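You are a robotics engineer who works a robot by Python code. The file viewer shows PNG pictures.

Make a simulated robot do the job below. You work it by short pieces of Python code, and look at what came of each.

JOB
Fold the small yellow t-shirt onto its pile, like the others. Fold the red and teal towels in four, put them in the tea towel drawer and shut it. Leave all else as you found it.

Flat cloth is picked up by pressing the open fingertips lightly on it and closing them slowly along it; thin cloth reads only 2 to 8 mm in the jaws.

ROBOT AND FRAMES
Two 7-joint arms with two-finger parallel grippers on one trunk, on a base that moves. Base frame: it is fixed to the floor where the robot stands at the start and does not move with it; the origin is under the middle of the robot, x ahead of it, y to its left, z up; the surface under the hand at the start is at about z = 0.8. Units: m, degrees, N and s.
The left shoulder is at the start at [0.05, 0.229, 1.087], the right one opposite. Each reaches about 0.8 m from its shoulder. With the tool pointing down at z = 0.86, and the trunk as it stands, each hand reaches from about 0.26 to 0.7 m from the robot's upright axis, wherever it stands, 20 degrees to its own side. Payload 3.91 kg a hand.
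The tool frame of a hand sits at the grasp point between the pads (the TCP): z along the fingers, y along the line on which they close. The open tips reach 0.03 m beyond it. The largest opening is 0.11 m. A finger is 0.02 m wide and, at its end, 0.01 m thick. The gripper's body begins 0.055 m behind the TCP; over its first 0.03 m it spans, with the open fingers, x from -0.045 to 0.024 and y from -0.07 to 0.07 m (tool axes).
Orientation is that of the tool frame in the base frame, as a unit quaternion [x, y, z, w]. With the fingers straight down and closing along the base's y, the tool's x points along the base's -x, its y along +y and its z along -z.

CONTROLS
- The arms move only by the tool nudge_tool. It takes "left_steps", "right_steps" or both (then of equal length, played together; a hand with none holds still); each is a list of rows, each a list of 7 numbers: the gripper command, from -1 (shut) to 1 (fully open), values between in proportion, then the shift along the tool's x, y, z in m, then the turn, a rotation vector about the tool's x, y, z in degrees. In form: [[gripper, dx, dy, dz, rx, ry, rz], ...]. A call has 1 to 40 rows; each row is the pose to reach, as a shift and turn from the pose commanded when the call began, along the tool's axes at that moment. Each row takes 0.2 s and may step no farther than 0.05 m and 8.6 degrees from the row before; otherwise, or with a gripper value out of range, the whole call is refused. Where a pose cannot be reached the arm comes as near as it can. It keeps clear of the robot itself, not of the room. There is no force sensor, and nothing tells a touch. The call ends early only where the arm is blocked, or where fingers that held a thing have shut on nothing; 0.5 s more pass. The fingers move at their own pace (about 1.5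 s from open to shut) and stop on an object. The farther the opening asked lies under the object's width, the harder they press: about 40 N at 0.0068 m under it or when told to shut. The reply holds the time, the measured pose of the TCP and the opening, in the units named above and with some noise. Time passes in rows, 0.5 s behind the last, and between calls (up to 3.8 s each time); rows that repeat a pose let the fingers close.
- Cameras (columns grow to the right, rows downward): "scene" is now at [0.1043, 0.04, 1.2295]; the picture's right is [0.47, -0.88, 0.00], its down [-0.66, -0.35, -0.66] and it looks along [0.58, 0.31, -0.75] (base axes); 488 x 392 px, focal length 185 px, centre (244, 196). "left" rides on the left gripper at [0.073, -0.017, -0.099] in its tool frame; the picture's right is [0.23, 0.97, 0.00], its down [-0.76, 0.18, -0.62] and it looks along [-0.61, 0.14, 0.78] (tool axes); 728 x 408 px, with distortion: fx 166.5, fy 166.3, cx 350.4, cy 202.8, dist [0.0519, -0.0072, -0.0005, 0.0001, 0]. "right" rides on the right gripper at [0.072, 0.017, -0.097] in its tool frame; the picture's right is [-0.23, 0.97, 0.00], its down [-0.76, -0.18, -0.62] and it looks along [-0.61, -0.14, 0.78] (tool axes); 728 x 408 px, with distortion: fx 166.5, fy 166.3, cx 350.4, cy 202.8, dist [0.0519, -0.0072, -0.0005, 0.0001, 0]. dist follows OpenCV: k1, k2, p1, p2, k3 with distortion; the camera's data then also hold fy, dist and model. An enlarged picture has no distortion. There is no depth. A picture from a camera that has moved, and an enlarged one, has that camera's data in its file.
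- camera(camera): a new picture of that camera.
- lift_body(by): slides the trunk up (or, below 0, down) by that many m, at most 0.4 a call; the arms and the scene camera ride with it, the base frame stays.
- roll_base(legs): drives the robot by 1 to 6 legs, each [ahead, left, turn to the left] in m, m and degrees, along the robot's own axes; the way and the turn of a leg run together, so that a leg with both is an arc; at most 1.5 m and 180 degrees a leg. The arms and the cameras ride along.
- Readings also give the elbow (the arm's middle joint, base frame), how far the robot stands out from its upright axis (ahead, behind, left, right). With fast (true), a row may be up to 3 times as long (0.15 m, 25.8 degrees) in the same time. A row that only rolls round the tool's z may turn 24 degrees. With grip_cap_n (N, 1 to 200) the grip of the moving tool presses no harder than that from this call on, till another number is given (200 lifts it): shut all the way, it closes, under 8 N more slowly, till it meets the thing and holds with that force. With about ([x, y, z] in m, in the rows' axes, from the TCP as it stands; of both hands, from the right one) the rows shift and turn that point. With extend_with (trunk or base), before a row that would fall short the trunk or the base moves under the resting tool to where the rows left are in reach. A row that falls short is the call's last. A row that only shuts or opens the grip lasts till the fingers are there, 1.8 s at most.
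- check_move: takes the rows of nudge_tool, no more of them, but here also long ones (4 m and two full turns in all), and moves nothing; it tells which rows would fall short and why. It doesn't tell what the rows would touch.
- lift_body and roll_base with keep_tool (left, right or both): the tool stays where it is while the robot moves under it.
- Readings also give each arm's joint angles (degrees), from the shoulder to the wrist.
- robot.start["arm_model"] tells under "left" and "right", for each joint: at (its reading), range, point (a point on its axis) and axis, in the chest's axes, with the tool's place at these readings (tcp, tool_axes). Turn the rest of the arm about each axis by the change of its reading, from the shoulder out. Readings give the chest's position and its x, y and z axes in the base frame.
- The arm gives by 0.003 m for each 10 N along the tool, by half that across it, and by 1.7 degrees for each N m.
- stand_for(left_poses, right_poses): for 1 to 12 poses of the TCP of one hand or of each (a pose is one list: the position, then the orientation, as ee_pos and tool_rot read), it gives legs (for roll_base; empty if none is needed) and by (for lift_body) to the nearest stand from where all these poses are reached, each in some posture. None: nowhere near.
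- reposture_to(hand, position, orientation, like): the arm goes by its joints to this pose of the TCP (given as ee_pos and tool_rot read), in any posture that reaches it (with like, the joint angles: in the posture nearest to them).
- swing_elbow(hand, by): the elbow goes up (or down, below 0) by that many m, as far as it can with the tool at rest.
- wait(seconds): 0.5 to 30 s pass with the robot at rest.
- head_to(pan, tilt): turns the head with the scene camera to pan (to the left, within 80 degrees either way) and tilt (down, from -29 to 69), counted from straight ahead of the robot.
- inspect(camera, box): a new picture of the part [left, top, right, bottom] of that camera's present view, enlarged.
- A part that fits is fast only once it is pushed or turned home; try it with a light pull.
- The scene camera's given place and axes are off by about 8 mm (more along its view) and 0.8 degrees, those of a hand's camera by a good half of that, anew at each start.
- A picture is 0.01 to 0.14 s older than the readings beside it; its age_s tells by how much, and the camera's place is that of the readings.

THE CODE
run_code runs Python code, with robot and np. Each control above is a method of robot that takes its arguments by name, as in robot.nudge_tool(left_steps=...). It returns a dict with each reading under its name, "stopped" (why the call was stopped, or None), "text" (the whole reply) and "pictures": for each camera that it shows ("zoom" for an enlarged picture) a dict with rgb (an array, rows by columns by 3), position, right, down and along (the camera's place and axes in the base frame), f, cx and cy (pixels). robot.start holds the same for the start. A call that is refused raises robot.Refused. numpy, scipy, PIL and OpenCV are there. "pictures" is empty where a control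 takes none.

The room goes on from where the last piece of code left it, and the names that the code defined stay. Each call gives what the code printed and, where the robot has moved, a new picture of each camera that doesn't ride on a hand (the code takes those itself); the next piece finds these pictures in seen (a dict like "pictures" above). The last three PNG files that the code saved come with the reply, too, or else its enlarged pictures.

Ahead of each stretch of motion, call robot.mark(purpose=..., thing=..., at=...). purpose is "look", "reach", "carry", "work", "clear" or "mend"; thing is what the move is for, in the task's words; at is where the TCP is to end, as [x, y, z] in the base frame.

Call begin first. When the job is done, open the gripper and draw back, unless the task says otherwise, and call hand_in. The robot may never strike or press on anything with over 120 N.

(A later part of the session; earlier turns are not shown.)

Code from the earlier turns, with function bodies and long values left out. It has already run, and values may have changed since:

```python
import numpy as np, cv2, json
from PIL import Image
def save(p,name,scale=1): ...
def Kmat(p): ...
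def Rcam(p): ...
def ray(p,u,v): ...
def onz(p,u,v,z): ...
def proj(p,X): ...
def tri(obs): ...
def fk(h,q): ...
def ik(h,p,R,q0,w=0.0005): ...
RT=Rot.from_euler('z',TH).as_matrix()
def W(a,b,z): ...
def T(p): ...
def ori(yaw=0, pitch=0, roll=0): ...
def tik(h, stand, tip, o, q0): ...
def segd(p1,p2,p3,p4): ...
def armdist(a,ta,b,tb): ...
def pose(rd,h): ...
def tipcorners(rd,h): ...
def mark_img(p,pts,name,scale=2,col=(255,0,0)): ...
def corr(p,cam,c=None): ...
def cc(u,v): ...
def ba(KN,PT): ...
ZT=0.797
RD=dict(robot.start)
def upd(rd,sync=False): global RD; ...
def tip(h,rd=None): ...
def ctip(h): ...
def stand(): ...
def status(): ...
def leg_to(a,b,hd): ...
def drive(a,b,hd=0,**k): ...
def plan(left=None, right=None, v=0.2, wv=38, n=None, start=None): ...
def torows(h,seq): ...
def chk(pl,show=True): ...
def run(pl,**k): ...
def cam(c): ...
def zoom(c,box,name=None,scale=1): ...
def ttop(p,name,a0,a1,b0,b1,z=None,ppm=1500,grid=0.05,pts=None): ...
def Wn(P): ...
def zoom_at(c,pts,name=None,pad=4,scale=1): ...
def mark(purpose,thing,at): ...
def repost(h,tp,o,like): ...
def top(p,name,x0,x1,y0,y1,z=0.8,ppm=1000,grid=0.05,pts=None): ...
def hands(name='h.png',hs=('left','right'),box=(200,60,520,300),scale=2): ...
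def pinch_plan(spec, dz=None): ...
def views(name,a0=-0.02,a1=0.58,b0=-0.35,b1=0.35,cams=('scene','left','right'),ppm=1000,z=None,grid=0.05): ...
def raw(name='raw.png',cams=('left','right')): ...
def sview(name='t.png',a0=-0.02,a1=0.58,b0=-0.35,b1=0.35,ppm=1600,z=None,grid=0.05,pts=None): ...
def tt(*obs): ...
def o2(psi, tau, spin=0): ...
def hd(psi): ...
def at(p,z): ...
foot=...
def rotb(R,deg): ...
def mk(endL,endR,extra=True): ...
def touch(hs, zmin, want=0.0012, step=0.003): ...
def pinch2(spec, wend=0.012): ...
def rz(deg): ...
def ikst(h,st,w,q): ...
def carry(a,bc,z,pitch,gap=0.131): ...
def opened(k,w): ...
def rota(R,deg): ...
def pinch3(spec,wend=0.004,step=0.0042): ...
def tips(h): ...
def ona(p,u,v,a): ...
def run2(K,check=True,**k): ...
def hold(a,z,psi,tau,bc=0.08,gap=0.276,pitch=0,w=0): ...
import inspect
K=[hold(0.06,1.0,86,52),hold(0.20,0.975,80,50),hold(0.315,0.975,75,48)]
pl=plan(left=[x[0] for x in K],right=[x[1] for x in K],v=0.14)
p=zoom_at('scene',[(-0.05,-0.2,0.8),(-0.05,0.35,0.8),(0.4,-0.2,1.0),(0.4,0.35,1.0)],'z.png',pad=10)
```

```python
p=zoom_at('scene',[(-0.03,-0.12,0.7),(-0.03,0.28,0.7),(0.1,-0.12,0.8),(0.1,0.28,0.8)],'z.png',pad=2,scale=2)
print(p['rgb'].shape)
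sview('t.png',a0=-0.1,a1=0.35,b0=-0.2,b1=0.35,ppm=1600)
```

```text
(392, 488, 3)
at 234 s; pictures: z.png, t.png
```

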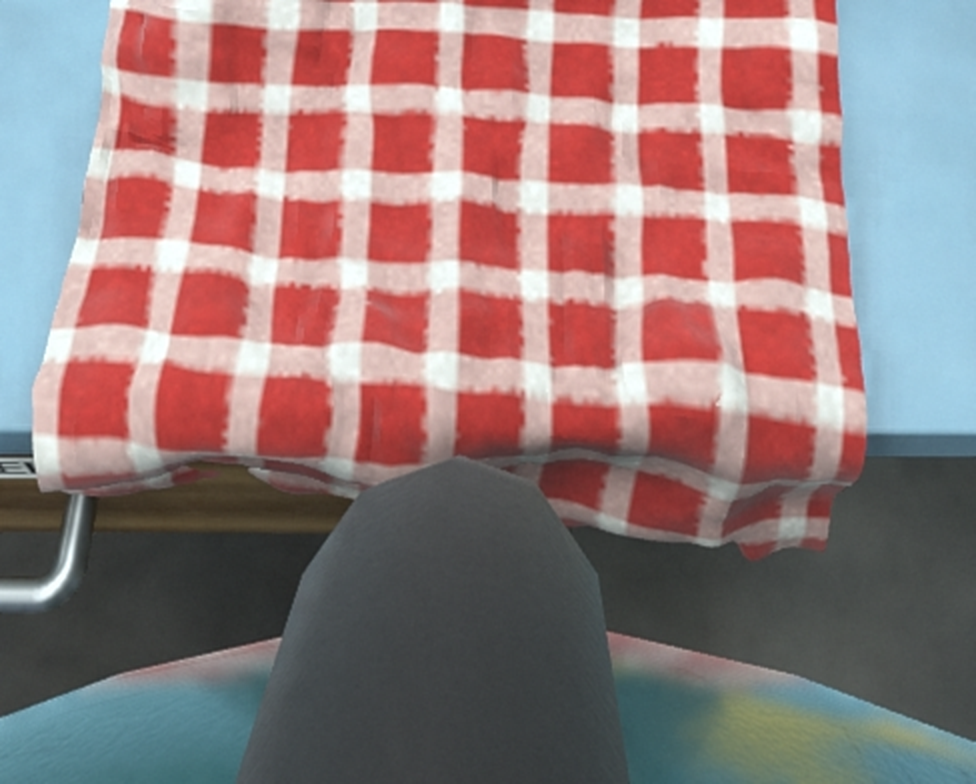

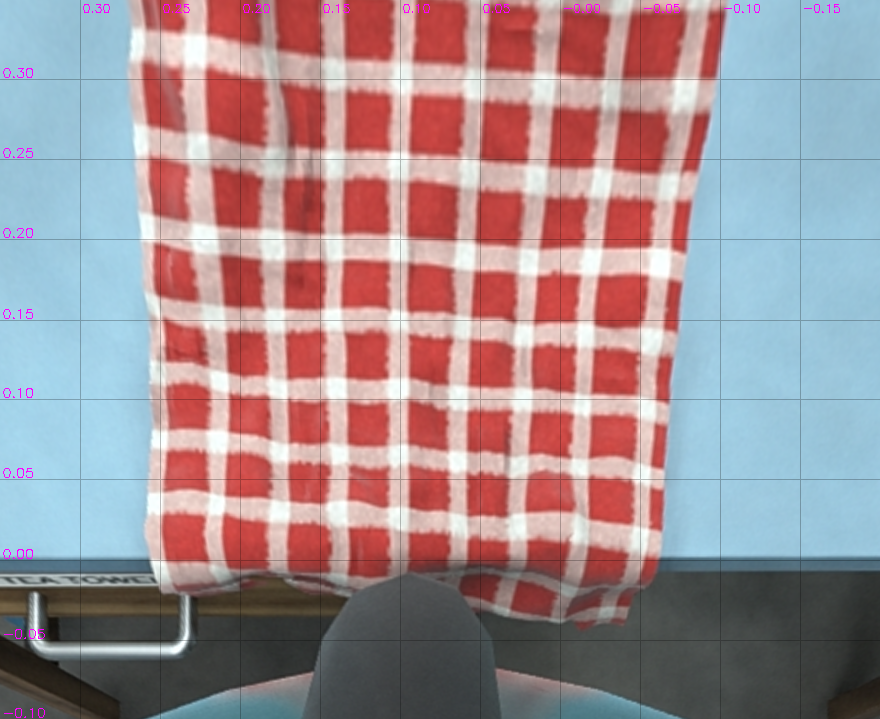

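```python
mark('work','red towel, draw flat onto the table',(0.43,0.08,0.975))
rd=drive(-0.212,0.079,0); status()
p=cam('scene'); save(p,'s.png',2)
raw()
```

```text
t 235.8 stand [-0.212  0.079 -0.1    1.227]
left tip [0.4306 0.2169 0.9749] cmd [0.4306 0.2169 0.9749] rot err 0.0 w 0.0019 q [72.3, 32.2, -74.6, 53.9, -61.7, 61.5, -68.2] elb [0.1  0.46 1.15]
right tip [ 0.43   -0.0585  0.9756] cmd [ 0.43   -0.0585  0.9756] rot err 0.0 w 0.0019 q [84.9, 33.3, -102.8, 54.4, -35.9, 53.3, -76.5] elb [ 0.11 -0.3   1.2 ]
at 236 s; pictures: scene, s.png, raw.png
```

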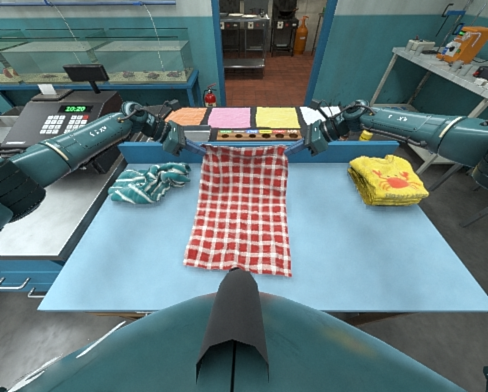

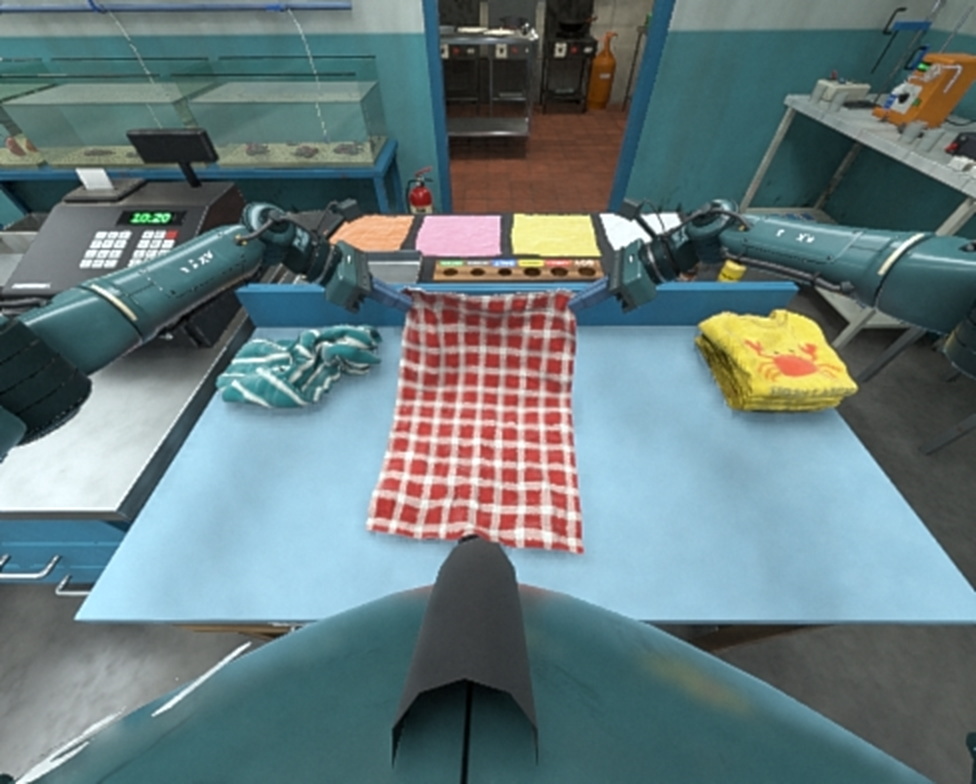

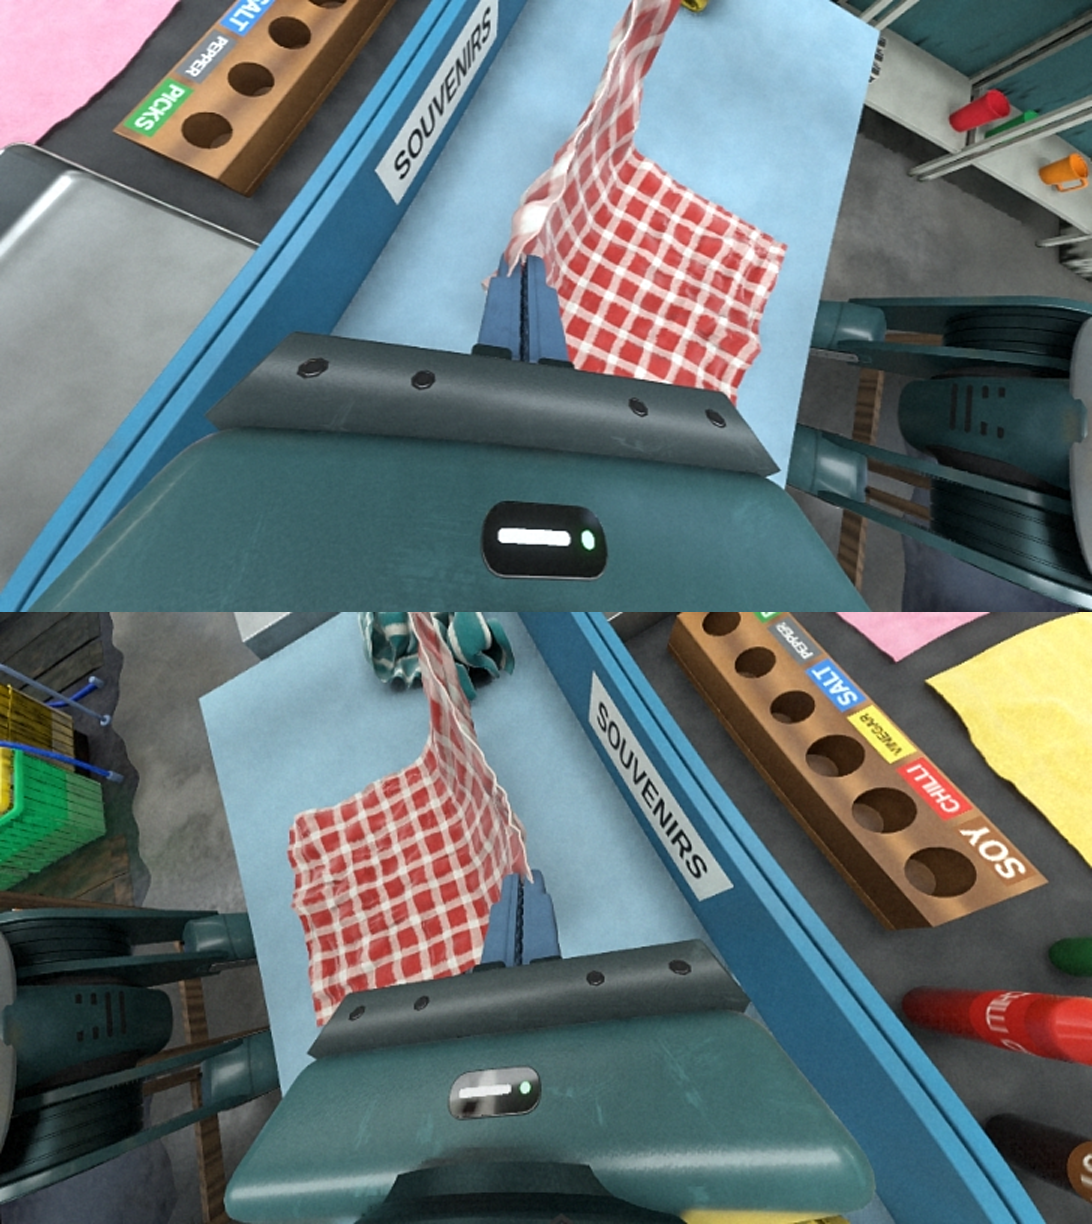

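```python
ps=sview('t.png',a0=0.0,a1=0.45,b0=-0.2,b1=0.35,ppm=1800)
hands('h.png',box=(250,60,450,220))
```

```text
at 236 s; pictures: t.png, h.png
```

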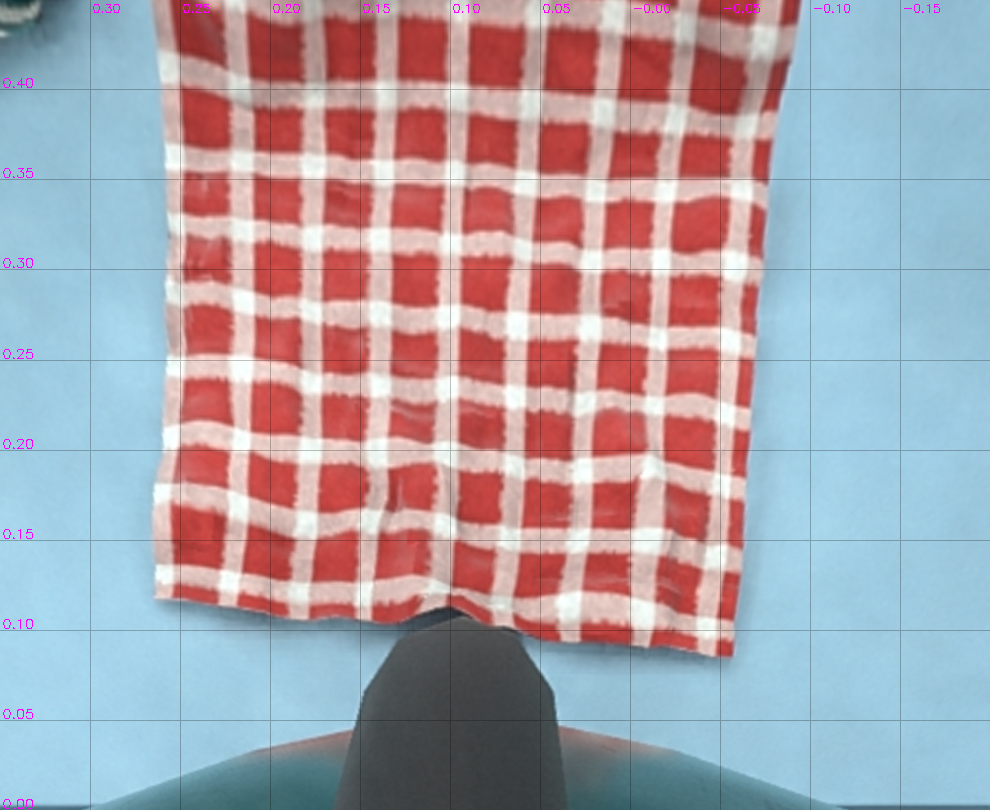

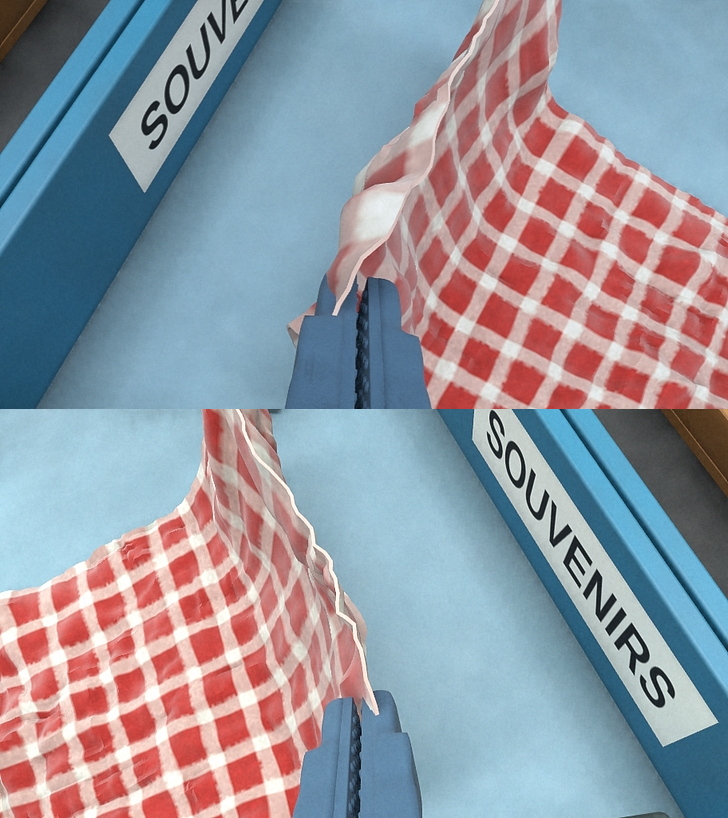

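```python
def hold2(a,b,z,psi,tau,pitch=0,yaw=0,gap=0.277,w=0):
    d=np.array([-np.sin(np.radians(yaw)),np.cos(np.radians(yaw)),0])*gap/2; c=np.array([a,b,z])
    return (tuple(c+d),rz(rotb(o2(-psi,tau),pitch),yaw),w),(tuple(c-d),rz(rotb(o2(psi,tau),pitch),yaw),w)
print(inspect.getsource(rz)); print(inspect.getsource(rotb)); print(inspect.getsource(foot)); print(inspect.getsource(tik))
K=[hold2(0.365,0.088,0.993,80,48,0,-2),hold2(0.30,0.097,0.98,85,46,6,-4),hold2(0.22,0.106,0.905,90,40,20,-5.5),hold2(0.172,0.110,0.857,90,37,30,-5.7)]
K5=hold2(0.13,0.113,0.828,90,35,35,-5.7)
pl=plan(left=[x[0] for x in K+[K5]],right=[x[1] for x in K+[K5]],v=0.12); r=chk(pl)
print(K5[0][0],K5[1][0])
```

```text
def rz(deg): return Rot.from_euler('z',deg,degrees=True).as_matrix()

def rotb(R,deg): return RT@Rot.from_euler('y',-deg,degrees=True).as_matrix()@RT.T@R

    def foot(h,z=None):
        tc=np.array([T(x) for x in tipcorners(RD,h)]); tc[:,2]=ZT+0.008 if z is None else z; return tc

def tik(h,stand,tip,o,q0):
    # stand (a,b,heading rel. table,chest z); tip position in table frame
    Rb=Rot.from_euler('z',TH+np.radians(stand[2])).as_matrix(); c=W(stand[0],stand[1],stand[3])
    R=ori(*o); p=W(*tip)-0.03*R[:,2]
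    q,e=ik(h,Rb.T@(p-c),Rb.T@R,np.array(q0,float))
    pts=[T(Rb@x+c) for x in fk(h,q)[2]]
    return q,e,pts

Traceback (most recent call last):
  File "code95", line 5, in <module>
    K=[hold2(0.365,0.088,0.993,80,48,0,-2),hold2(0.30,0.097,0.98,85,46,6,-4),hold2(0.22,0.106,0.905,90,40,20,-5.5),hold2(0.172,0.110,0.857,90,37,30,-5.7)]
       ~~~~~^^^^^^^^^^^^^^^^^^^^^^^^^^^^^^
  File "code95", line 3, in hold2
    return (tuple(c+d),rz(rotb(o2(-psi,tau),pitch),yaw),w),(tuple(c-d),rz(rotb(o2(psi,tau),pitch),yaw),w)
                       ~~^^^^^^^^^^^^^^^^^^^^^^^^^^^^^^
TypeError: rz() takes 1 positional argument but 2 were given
at 236 s; pictures: none, as the robot has not moved
```

```python
def hold2(a,b,z,psi,tau,pitch=0,yaw=0,gap=0.277,w=0):
    d=np.array([-np.sin(np.radians(yaw)),np.cos(np.radians(yaw)),0])*gap/2; c=np.array([a,b,z])
    return (tuple(c+d),rz(yaw)@rotb(o2(-psi,tau),pitch),w),(tuple(c-d),rz(yaw)@rotb(o2(psi,tau),pitch),w)
K=[hold2(0.365,0.088,0.993,80,48,0,-2),hold2(0.30,0.097,0.98,85,46,6,-4),hold2(0.22,0.106,0.905,90,40,20,-5.5),hold2(0.172,0.110,0.857,90,37,30,-5.7)]
K5=hold2(0.13,0.113,0.828,90,35,35,-5.7)
pl=plan(left=[x[0] for x in K+[K5]],right=[x[1] for x in K+[K5]],v=0.12); r=chk(pl)
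print(np.round(K5[0][0],3),np.round(K5[1][0],3))
```

```text
18 rows: every row is in reach
[0.144 0.251 0.828] [ 0.116 -0.025  0.828]
(h, st, w, q)
at 236 s; pictures: scene
```

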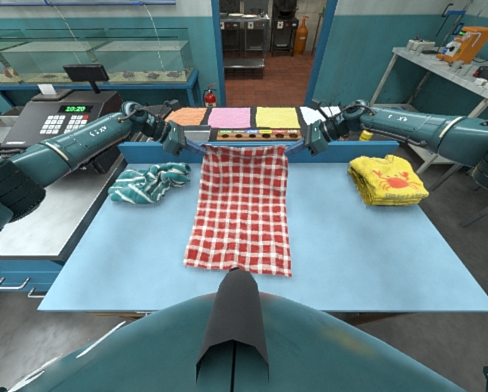

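```python
mark('work','red towel, first fold',(0.13,0.113,0.828))
run2(K,v=0.12); status()
ps=sview('t.png',a0=0.0,a1=0.45,b0=-0.2,b1=0.35,ppm=1800)
raw()
```

```text
15 rows: every row is in reach
t 240.0 stand [-0.212  0.079 -0.1    1.228]
left tip [0.1858 0.2481 0.8572] cmd [0.1858 0.2478 0.857 ] rot err 0.3 w 0.0019 q [47.2, 69.2, -85.4, 116.0, -102.0, 20.9, -67.7] elb [-0.06  0.59  1.14]
right tip [ 0.158  -0.028   0.8567] cmd [ 0.1582 -0.0278  0.857 ] rot err 0.1 w 0.0019 q [48.8, 62.4, -94.7, 127.0, -164.1, 30.7, 0.3] elb [-0.04 -0.41  1.12]
at 240 s; pictures: scene, t.png, raw.png
```

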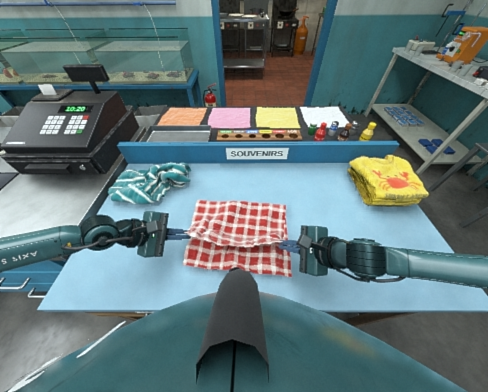

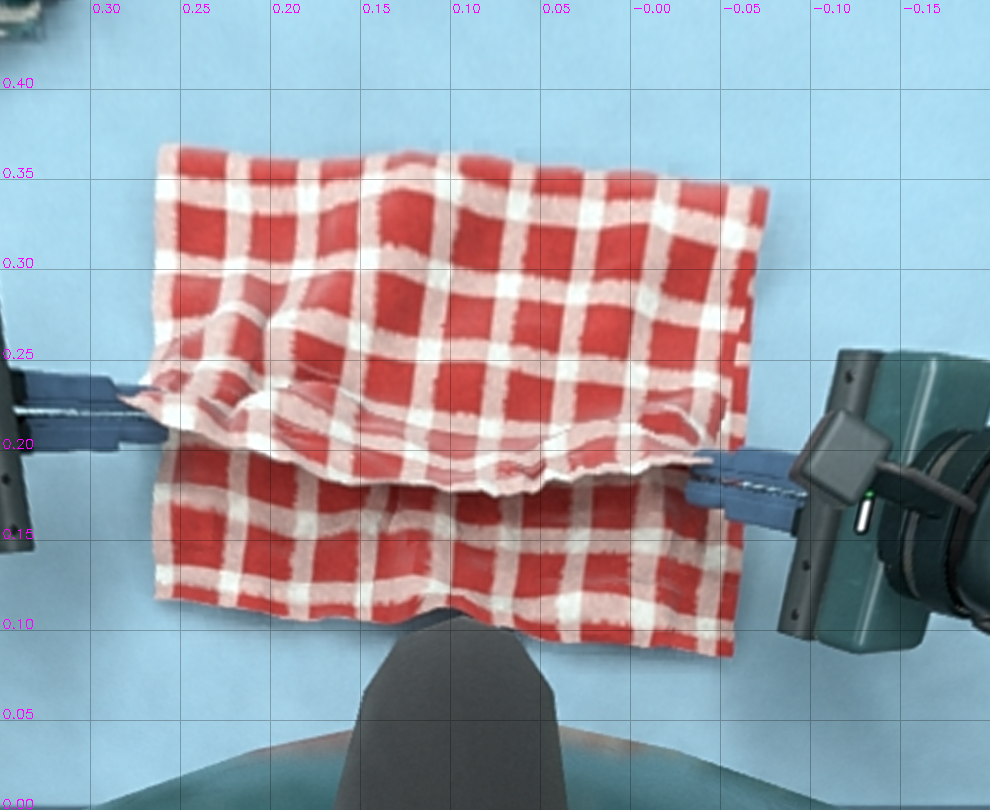

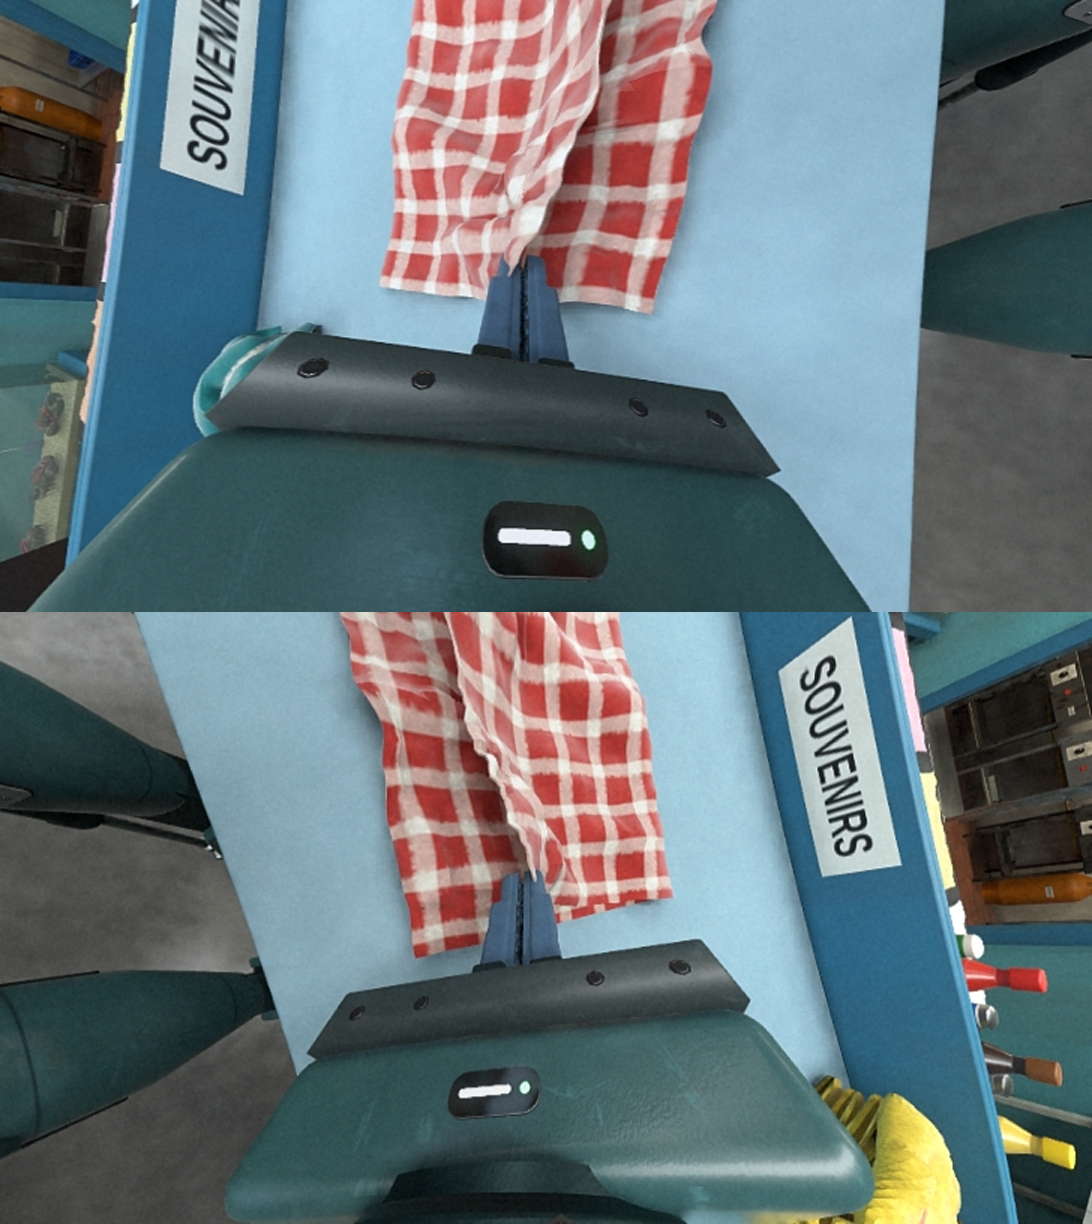

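```python
K=[hold2(0.14,0.112,0.853,90,36,33,-5.7),hold2(0.128,0.113,0.830,90,35,35,-5.7)]
run2(K,v=0.07); status()
ps=sview('t.png',a0=0.0,a1=0.45,b0=-0.2,b1=0.35,ppm=1800)
hands('h.png',box=(230,60,470,260))
```

```text
5 rows: every row is in reach
t 241.4 stand [-0.212  0.079 -0.1    1.228]
left tip [0.1421 0.2504 0.8301] cmd [0.1418 0.2508 0.83  ] rot err 0.3 w 0.0019 q [31.0, 71.6, -79.4, 120.5, -135.4, 14.0, -46.2] elb [-0.1   0.6   1.13]
right tip [ 0.1137 -0.0254  0.8296] cmd [ 0.1142 -0.0248  0.83  ] rot err 0.2 w 0.0019 q [-10.9, 49.6, -39.9, 129.6, -163.7, 38.7, -36.3] elb [-0.18 -0.38  1.02]
at 241 s; pictures: scene, t.png, h.png
```

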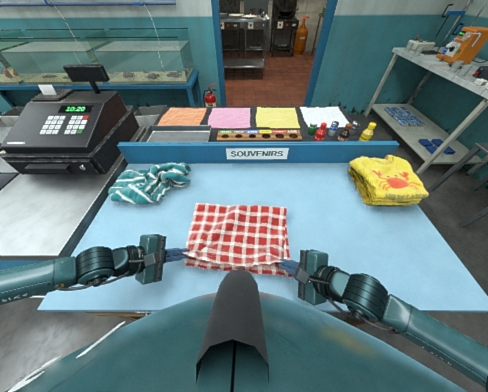

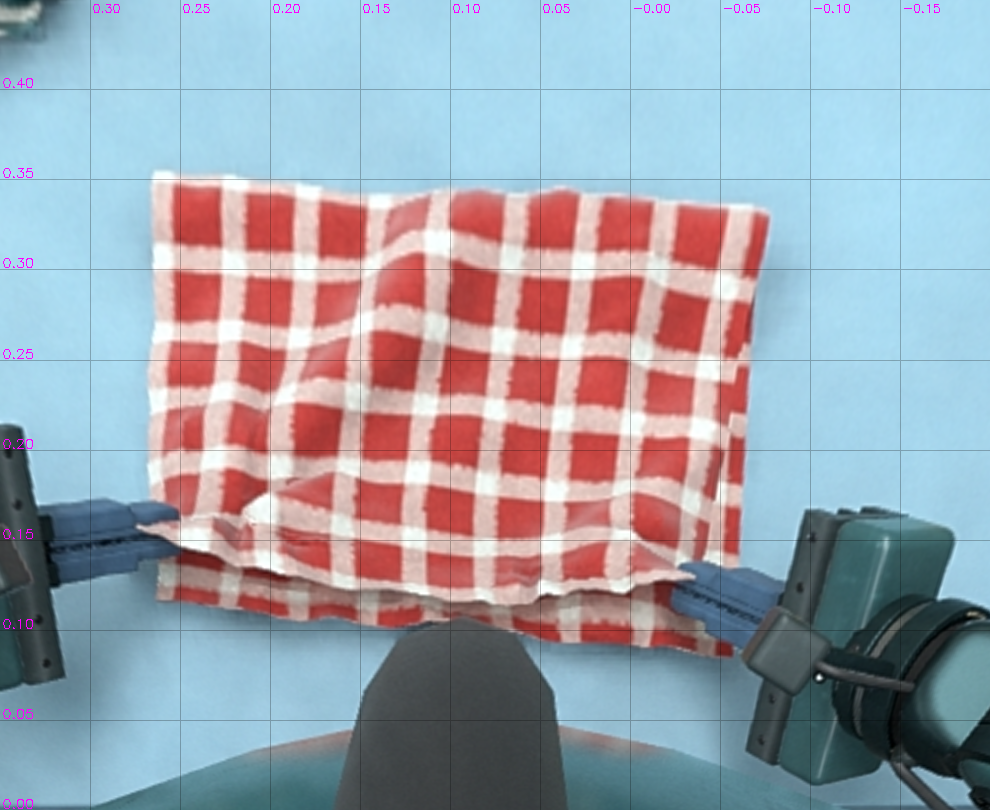

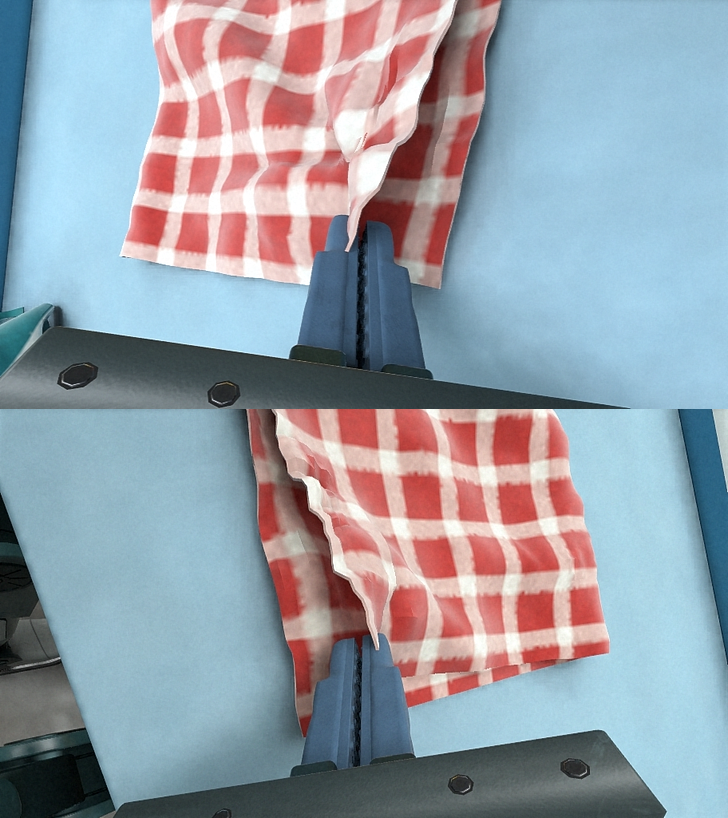

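```python
mark('clear','red towel, let go after first fold',(0.10,0.113,0.87))
K=[hold2(0.120,0.114,0.829,90,35,30,-5.7,w=0.022),hold2(0.088,0.117,0.826,90,33,18,-5.7,gap=0.285,w=0.026),hold2(0.085,0.117,0.875,88,33,8,-5.7,gap=0.36,w=0.04)]
run2(K,v=[0.05,0.06,0.12],n=[3,3,3]); status()
ps=sview('t.png',a0=0.0,a1=0.45,b0=-0.2,b1=0.35,ppm=1800)
hands('h.png',box=(200,20,500,260))
```

```text
9 rows: every row is in reach
t 243.8 stand [-0.212  0.079 -0.1    1.227]
left tip [0.1031 0.2957 0.8755] cmd [0.1029 0.2961 0.875 ] rot err 0.2 w 0.0399 q [47.2, 80.7, -81.2, 125.1, -88.6, 40.7, -64.0] elb [-0.11  0.61  1.18]
right tip [ 0.0661 -0.0622  0.8749] cmd [ 0.0671 -0.0621  0.875 ] rot err 0.4 w 0.0403 q [-4.2, 63.5, -32.8, 138.8, -125.4, 55.6, -31.5] elb [-0.15 -0.42  1.08]
at 244 s; pictures: scene, t.png, h.png
```

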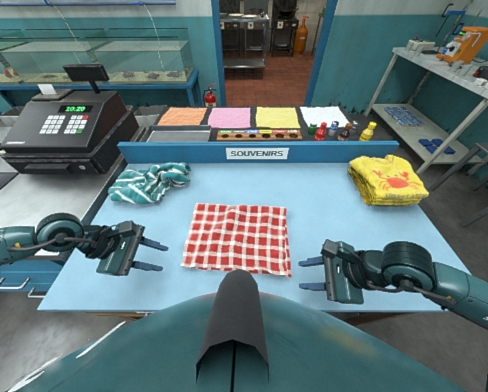

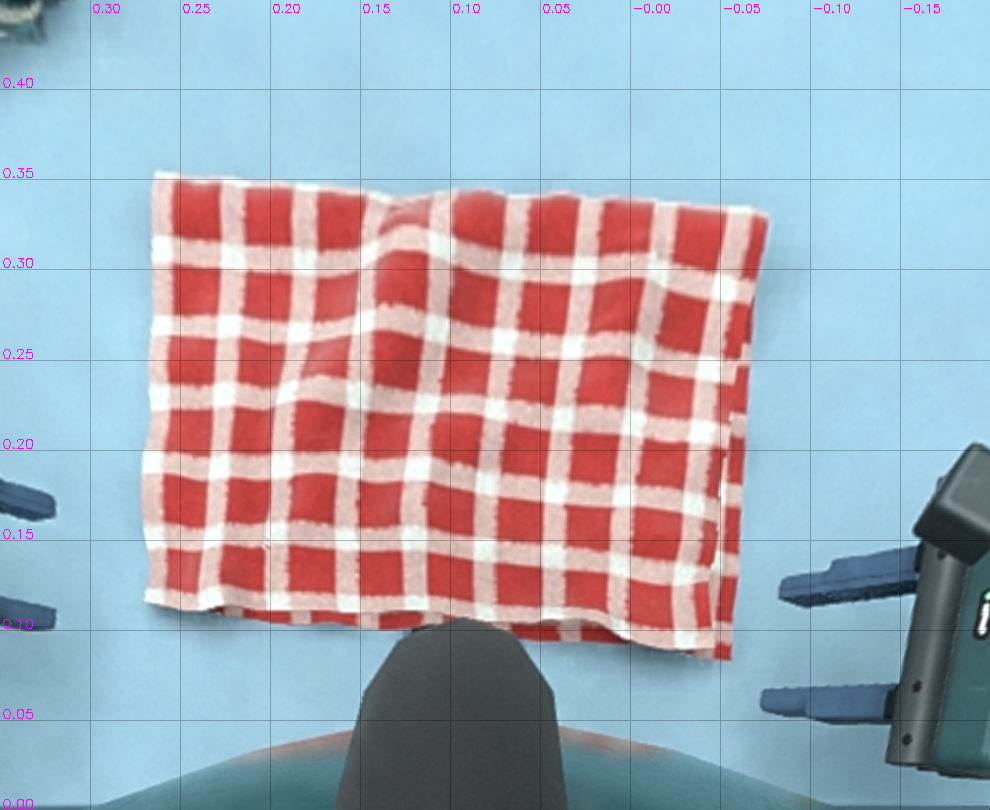

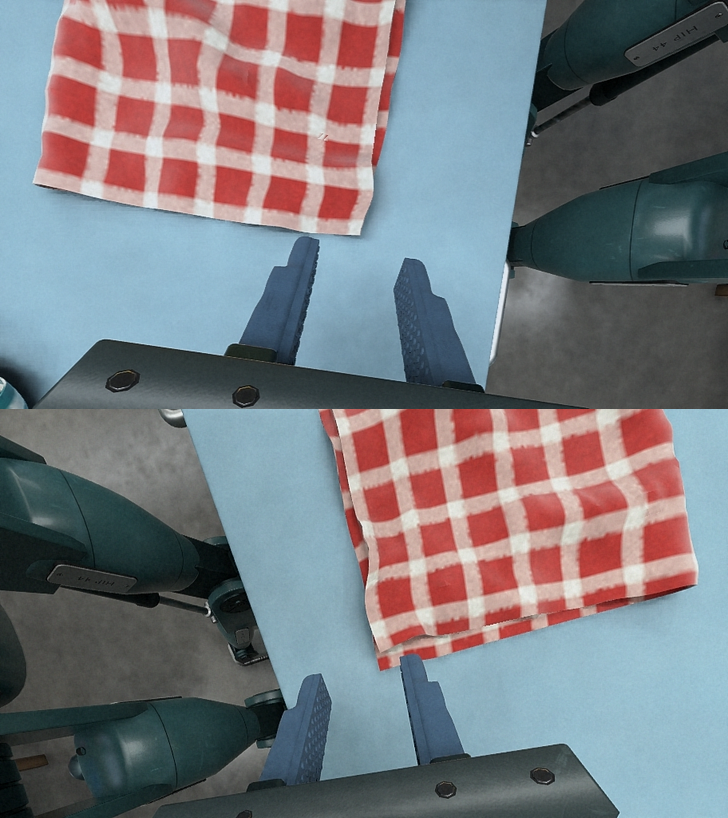

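```python
st=stand(); print(st)
def qnow(h): 
    for k in RD:
        pass
print([k for k in RD.keys()])
def trace(h,ws,st=None,q=None):
    st=stand() if st is None else st
    q=np.array(q,float); out=[]
    for w in ws:
        q,e=ikst(h,st,w,q); out.append((np.round(q),e))
    return out
```

```text
(np.float64(-0.2115), np.float64(0.0792), np.float64(-0.1), 1.2271)
['stopped', 'text', 'time', 'left_ee_pos', 'left_tool_rot', 'left_gripper_width', 'left_joint angles', 'left_elbow', 'right_ee_pos', 'right_tool_rot', 'right_gripper_width', 'right_joint angles', 'right_elbow', "left joints allow a turn about the tool's z of", "right joints allow a turn about the tool's z of", 'trunk travel left (down, up)', 'robot x, y, heading', 'stands out', 'chest position', 'chest axes', 'head pan, tilt', 'pictures']
at 244 s; pictures: none, as the robot has not moved
```

```python
PF,PN=18,3
oF=ori(175,PF,0); oN=ori(175,PN,0)
print(np.round(RT.T@oF,2)); print(np.round(RT.T@o2(-5,PF),2))
oF=o2(-5,PF); oN=o2(-5,PN)
W0=0.047
pF=np.array([0.311,-0.063+W0/2,0.83]); pN=np.array([0.106,-0.049+W0/2,0.83])
L=[((0.22,0.18,0.90),o2(-50,25),W0),((0.30,0.0,0.87),o2(-12,PF),W0),(pF,oF,W0)]
R=[((0.085,-0.05,0.875),o2(50,18),W0),((0.10,-0.03,0.86),o2(5,5),W0),(pN,oN,W0)]
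pl=plan(left=L,right=R,v=0.2); r=chk(pl)
for h,k in(('left',L),('right',R)):
    ex=[((0.33,0.1,0.9),oF,0),((0.333,0.21,0.82),oF,0),((0.333,0.29,0.82),oF,0)] if h=='left' else [((0.12,0.1,0.9),oN,0),((0.132,0.21,0.82),oN,0),((0.135,0.29,0.82),oN,0)]
    for q,e in trace(h,k+ex,q=RD[h+'_joint angles']): print(h,q,round(e,4))
L2=L+[((0.33,0.1,0.9),oF,0),((0.333,0.21,0.82),oF,0),((0.333,0.29,0.82),oF,0)]
R2=R+[((0.12,0.1,0.9),oN,0),((0.132,0.21,0.82),oN,0),((0.135,0.29,0.82),oN,0)]
r=chk(plan(left=L2,right=R2,v=0.2))
```

```text
[[ 0.95 -0.08  0.31]
 [-0.09 -1.    0.  ]
 [ 0.31 -0.03 -0.95]]
[[ 0.95 -0.09  0.31]
 [-0.08 -1.   -0.03]
 [ 0.31 -0.   -0.95]]
16 rows: every row is in reach
left [  54.   47.  -73.  118. -124.   68.   18.] 0.0
left [  69.    1.  -89.   73. -127.   76.   64.] 0.0
left [  65.  -11.  -90.   54. -129.   72.   66.] 0.0
left [  69.   16.  -83.   83. -126.   80.   63.] 0.0
left [  62.   30.  -85.   84. -128.   67.   55.] 0.0
left [  63.   41.  -86.   87. -124.   62.   48.] 0.0
right [   5.   37.  -35.  139. -146.   96.    6.] 0.0
right [  20.   26.  -49.  127. -149.  113.   56.] 0.0
right [  17.   24.  -48.  121. -152.  110.   62.] 0.0
right [  45.    8.  -68.  110. -134.  113.   87.] 0.0
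right [  48.   -9.  -80.   79. -137.   95.   87.] 0.0
right [  56.  -21.  -90.   62. -126.   84.   89.] 0.012
28 rows: right hand would fall short: row 28 (row 28: the arm would meet the robot's body; short by 0.014 m and 0.0 degrees; the last pose is in reach with the trunk moved by -0.1 m; with extend_with the robot looks for a place from which the rows are in reach)
at 244 s; pictures: scene
```

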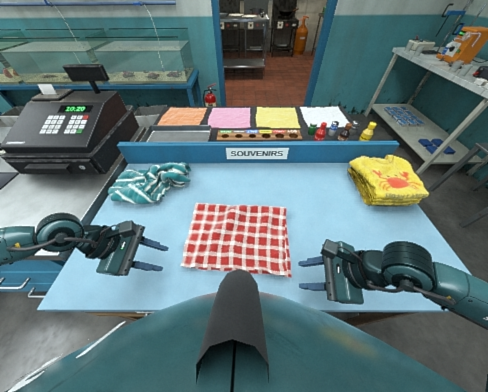

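```python
PF=14
oF=o2(-5,PF)
pF=np.array([0.312,-0.063+W0/2,0.825]); pN=np.array([0.106,-0.049+W0/2,0.825])
L=[((0.22,0.18,0.90),o2(-50,25),W0),((0.30,0.0,0.865),o2(-12,PF),W0),(pF,oF,W0)]
R=[((0.085,-0.05,0.875),o2(50,18),W0),((0.10,-0.03,0.855),o2(5,5),W0),(pN,oN,W0)]
mark('reach','red towel, right edge corners',(0.106,-0.025,0.80))
pl=plan(left=L,right=R,v=0.2); r=chk(pl)
if 'every row' in r['text']: run(pl)
status()
def fview(name,hs=('left','right'),half=0.07,z=None,ppm=4000):
    ims=[]
    for h in hs:
        c=ctip(h); zz=ZT+0.004 if z is None else z
        pts=[(c[0]+i*half,c[1]+j*half,zz) for i in(-1,1) for j in(-1,1)]
        p=zoom_at(h,pts,pad=2)
        ttop(p,'_f.png',c[0]-half,c[0]+half,c[1]-half,c[1]+half,z=zz,ppm=ppm,grid=0.02,pts=foot(h,zz)); ims.append(np.array(Image.open('_f.png').convert('RGB')))
    Image.fromarray(np.hstack(ims)).save(name)
fview('f.png')
raw()
```

```text
16 rows: every row is in reach
t 247.6 stand [-0.212  0.079 -0.1    1.227]
left tip [ 0.3118 -0.0395  0.8254] cmd [ 0.312  -0.0395  0.825 ] rot err 0.3 w 0.0458 q [60.6, -14.1, -79.6, 47.6, -134.9, 75.6, 58.0] elb [0.1  0.22 1.08]
right tip [ 0.1045 -0.0257  0.824 ] cmd [ 0.106  -0.0255  0.825 ] rot err 0.4 w 0.0462 q [28.0, 31.9, -61.7, 121.0, -142.6, 102.3, 74.0] elb [-0.02 -0.3   0.99]
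at 248 s; pictures: scene, _f.png, f.png, raw.png
```

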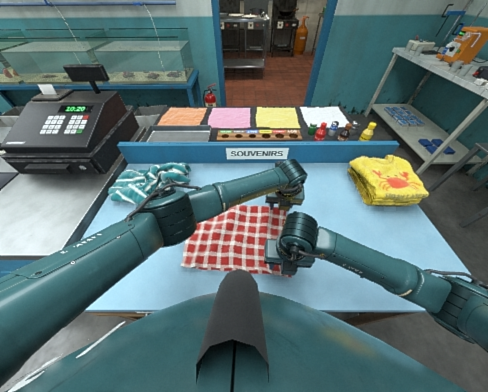

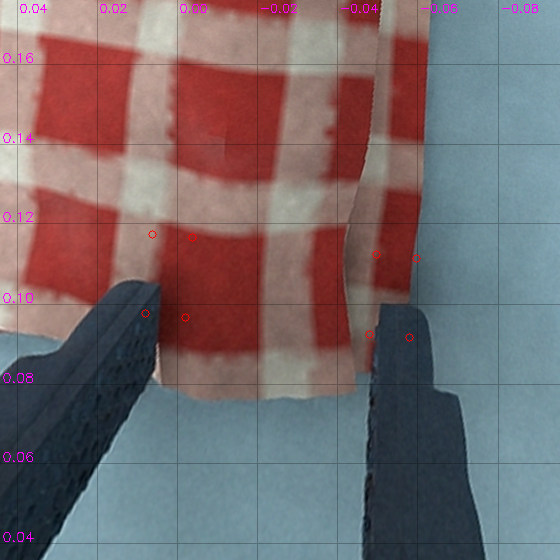

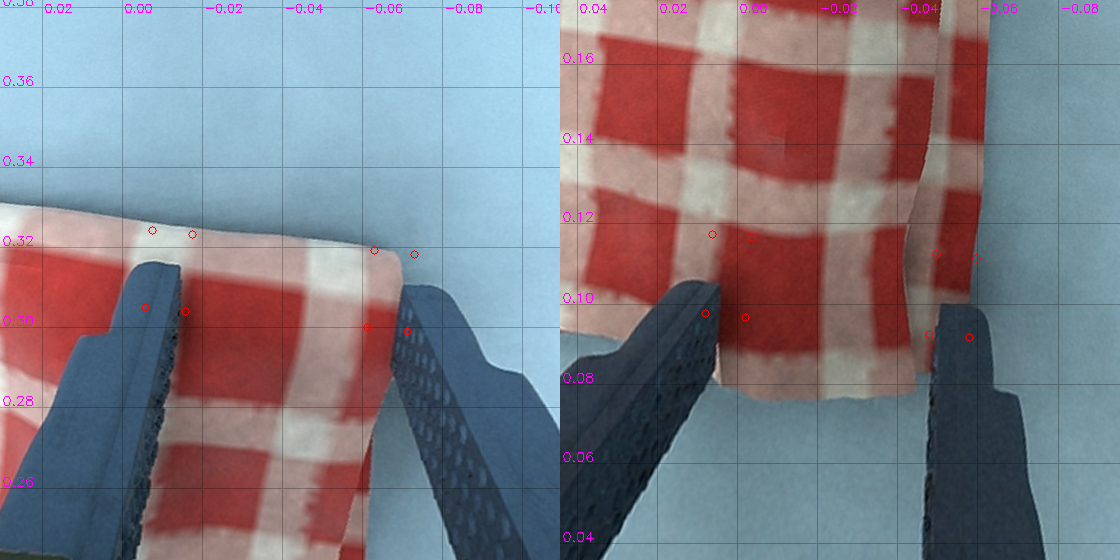

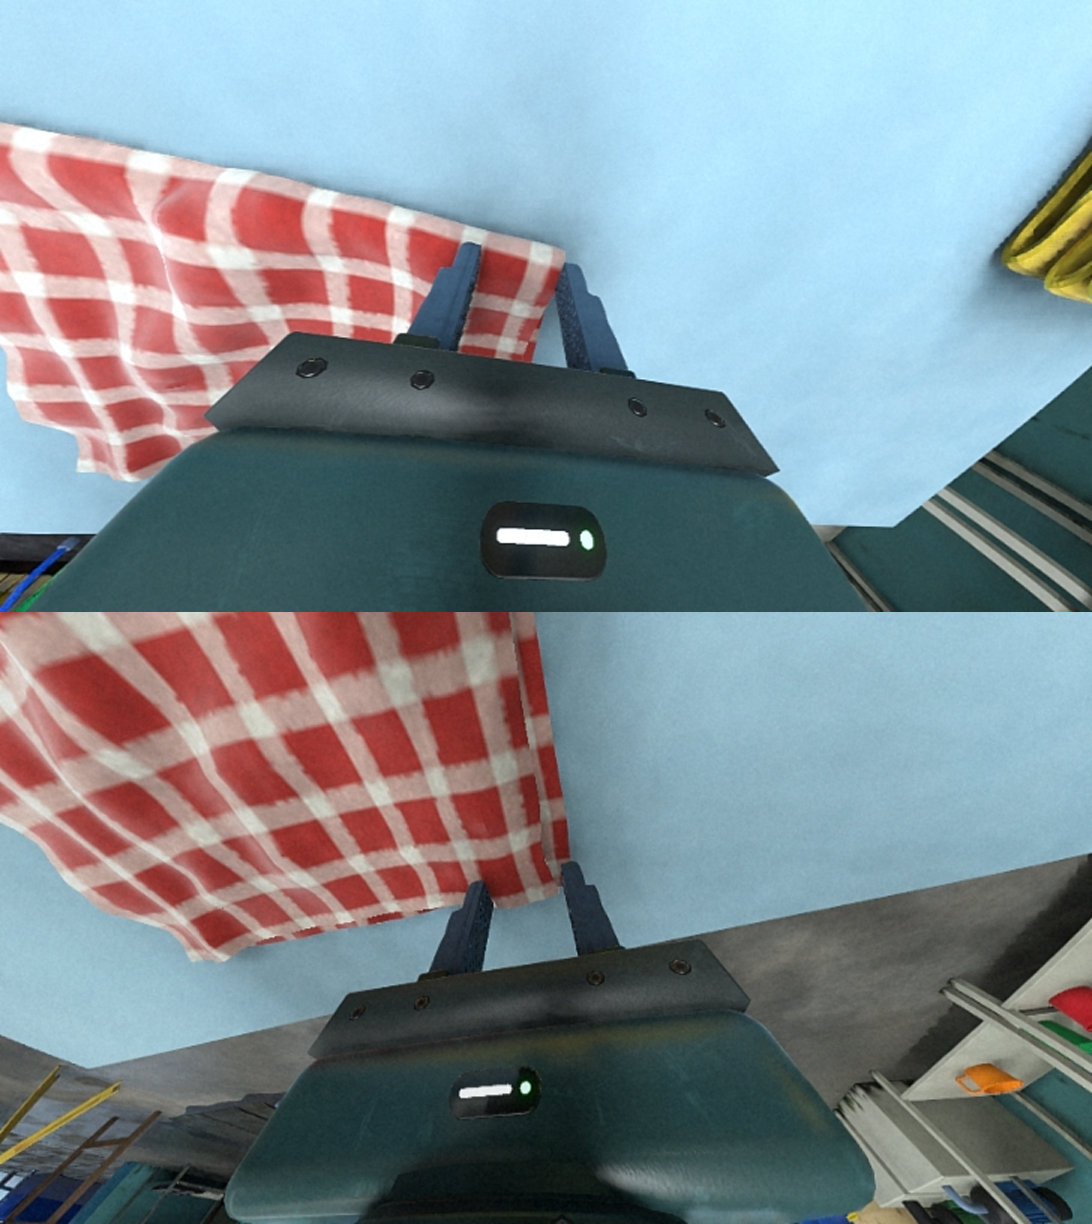

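```python
pF=np.array([0.307,-0.0355,0.802]); pN=np.array([0.1055,-0.0255,0.7995])
run(plan(left=[(at(pF,0.812),oF,W0),(pF,oF,W0)],right=[(at(pN,0.81),oN,W0),(pN,oN,W0)],v=0.04,n=[2,2])); status()
fview('f.png')
```

```text
t 248.8 stand [-0.212  0.079 -0.1    1.228]
left tip [ 0.3073 -0.0355  0.8045] cmd [ 0.307  -0.0355  0.802 ] rot err 0.4 w 0.0458 q [58.5, -13.9, -80.8, 46.5, -136.0, 73.2, 58.5] elb [0.09 0.22 1.08]
right tip [ 0.1048 -0.0256  0.8016] cmd [ 0.1055 -0.0255  0.7995] rot err 0.3 w 0.0462 q [29.2, 33.2, -66.1, 118.0, -142.9, 96.6, 74.8] elb [-0.02 -0.3   1.  ]
at 249 s; pictures: scene, _f.png, f.png
```

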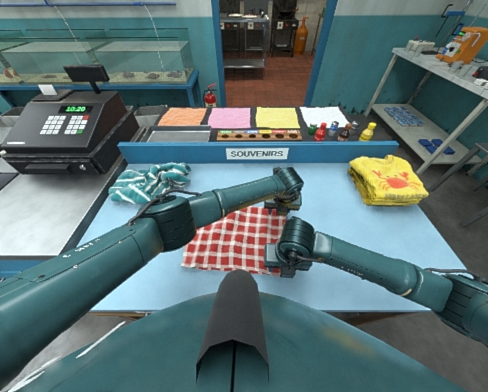

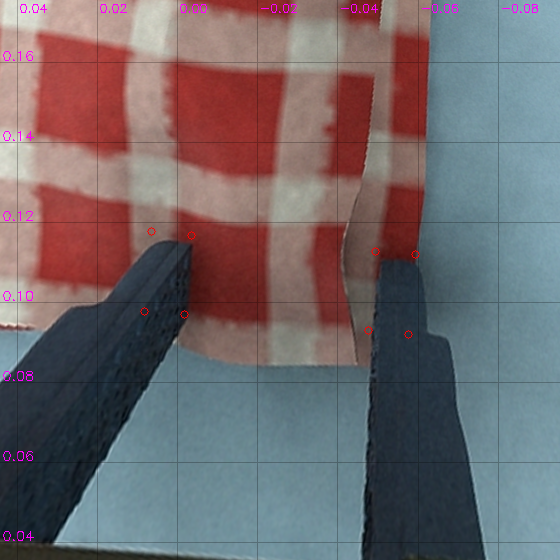

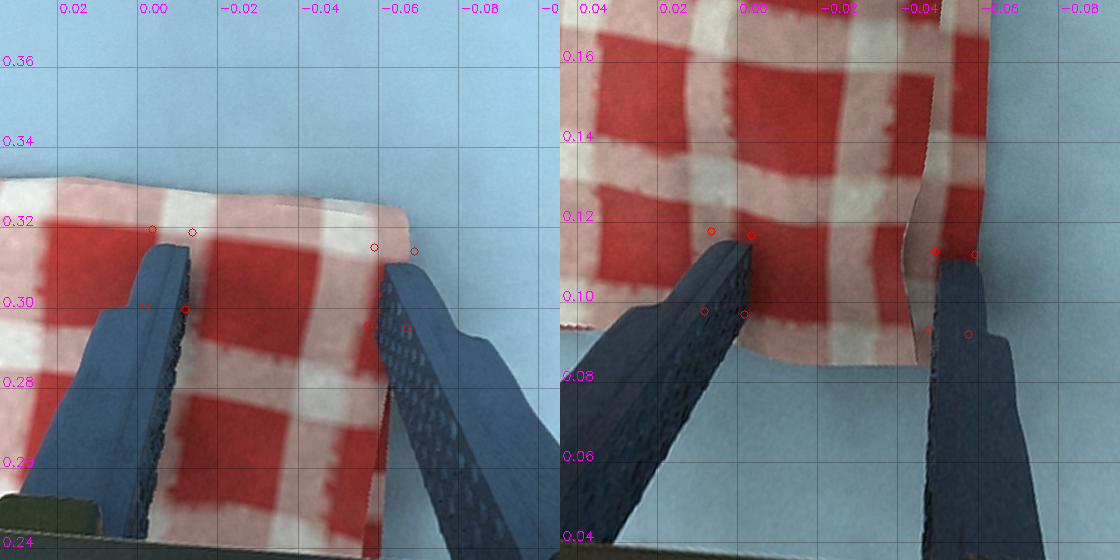

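```python
d=np.array([0.087,0.996,0])*0.0215
run(pinch3({'left':d,'right':d})); status()
hands('h.png',box=(270,100,430,220))
```

```text
t 251.3 stand [-0.212  0.079 -0.1    1.228]
left tip [ 0.3082 -0.0166  0.8044] cmd [ 0.3089 -0.0141  0.802 ] rot err 0.4 w 0.0034 q [58.2, -9.4, -80.7, 52.3, -135.5, 74.1, 58.6] elb [0.1  0.24 1.07]
right tip [ 0.1079 -0.0055  0.802 ] cmd [ 0.1074 -0.0041  0.7995] rot err 0.4 w 0.0048 q [30.1, 29.4, -66.9, 115.9, -143.7, 97.9, 75.8] elb [-0.01 -0.28  0.99]
at 251 s; pictures: scene, h.png
```

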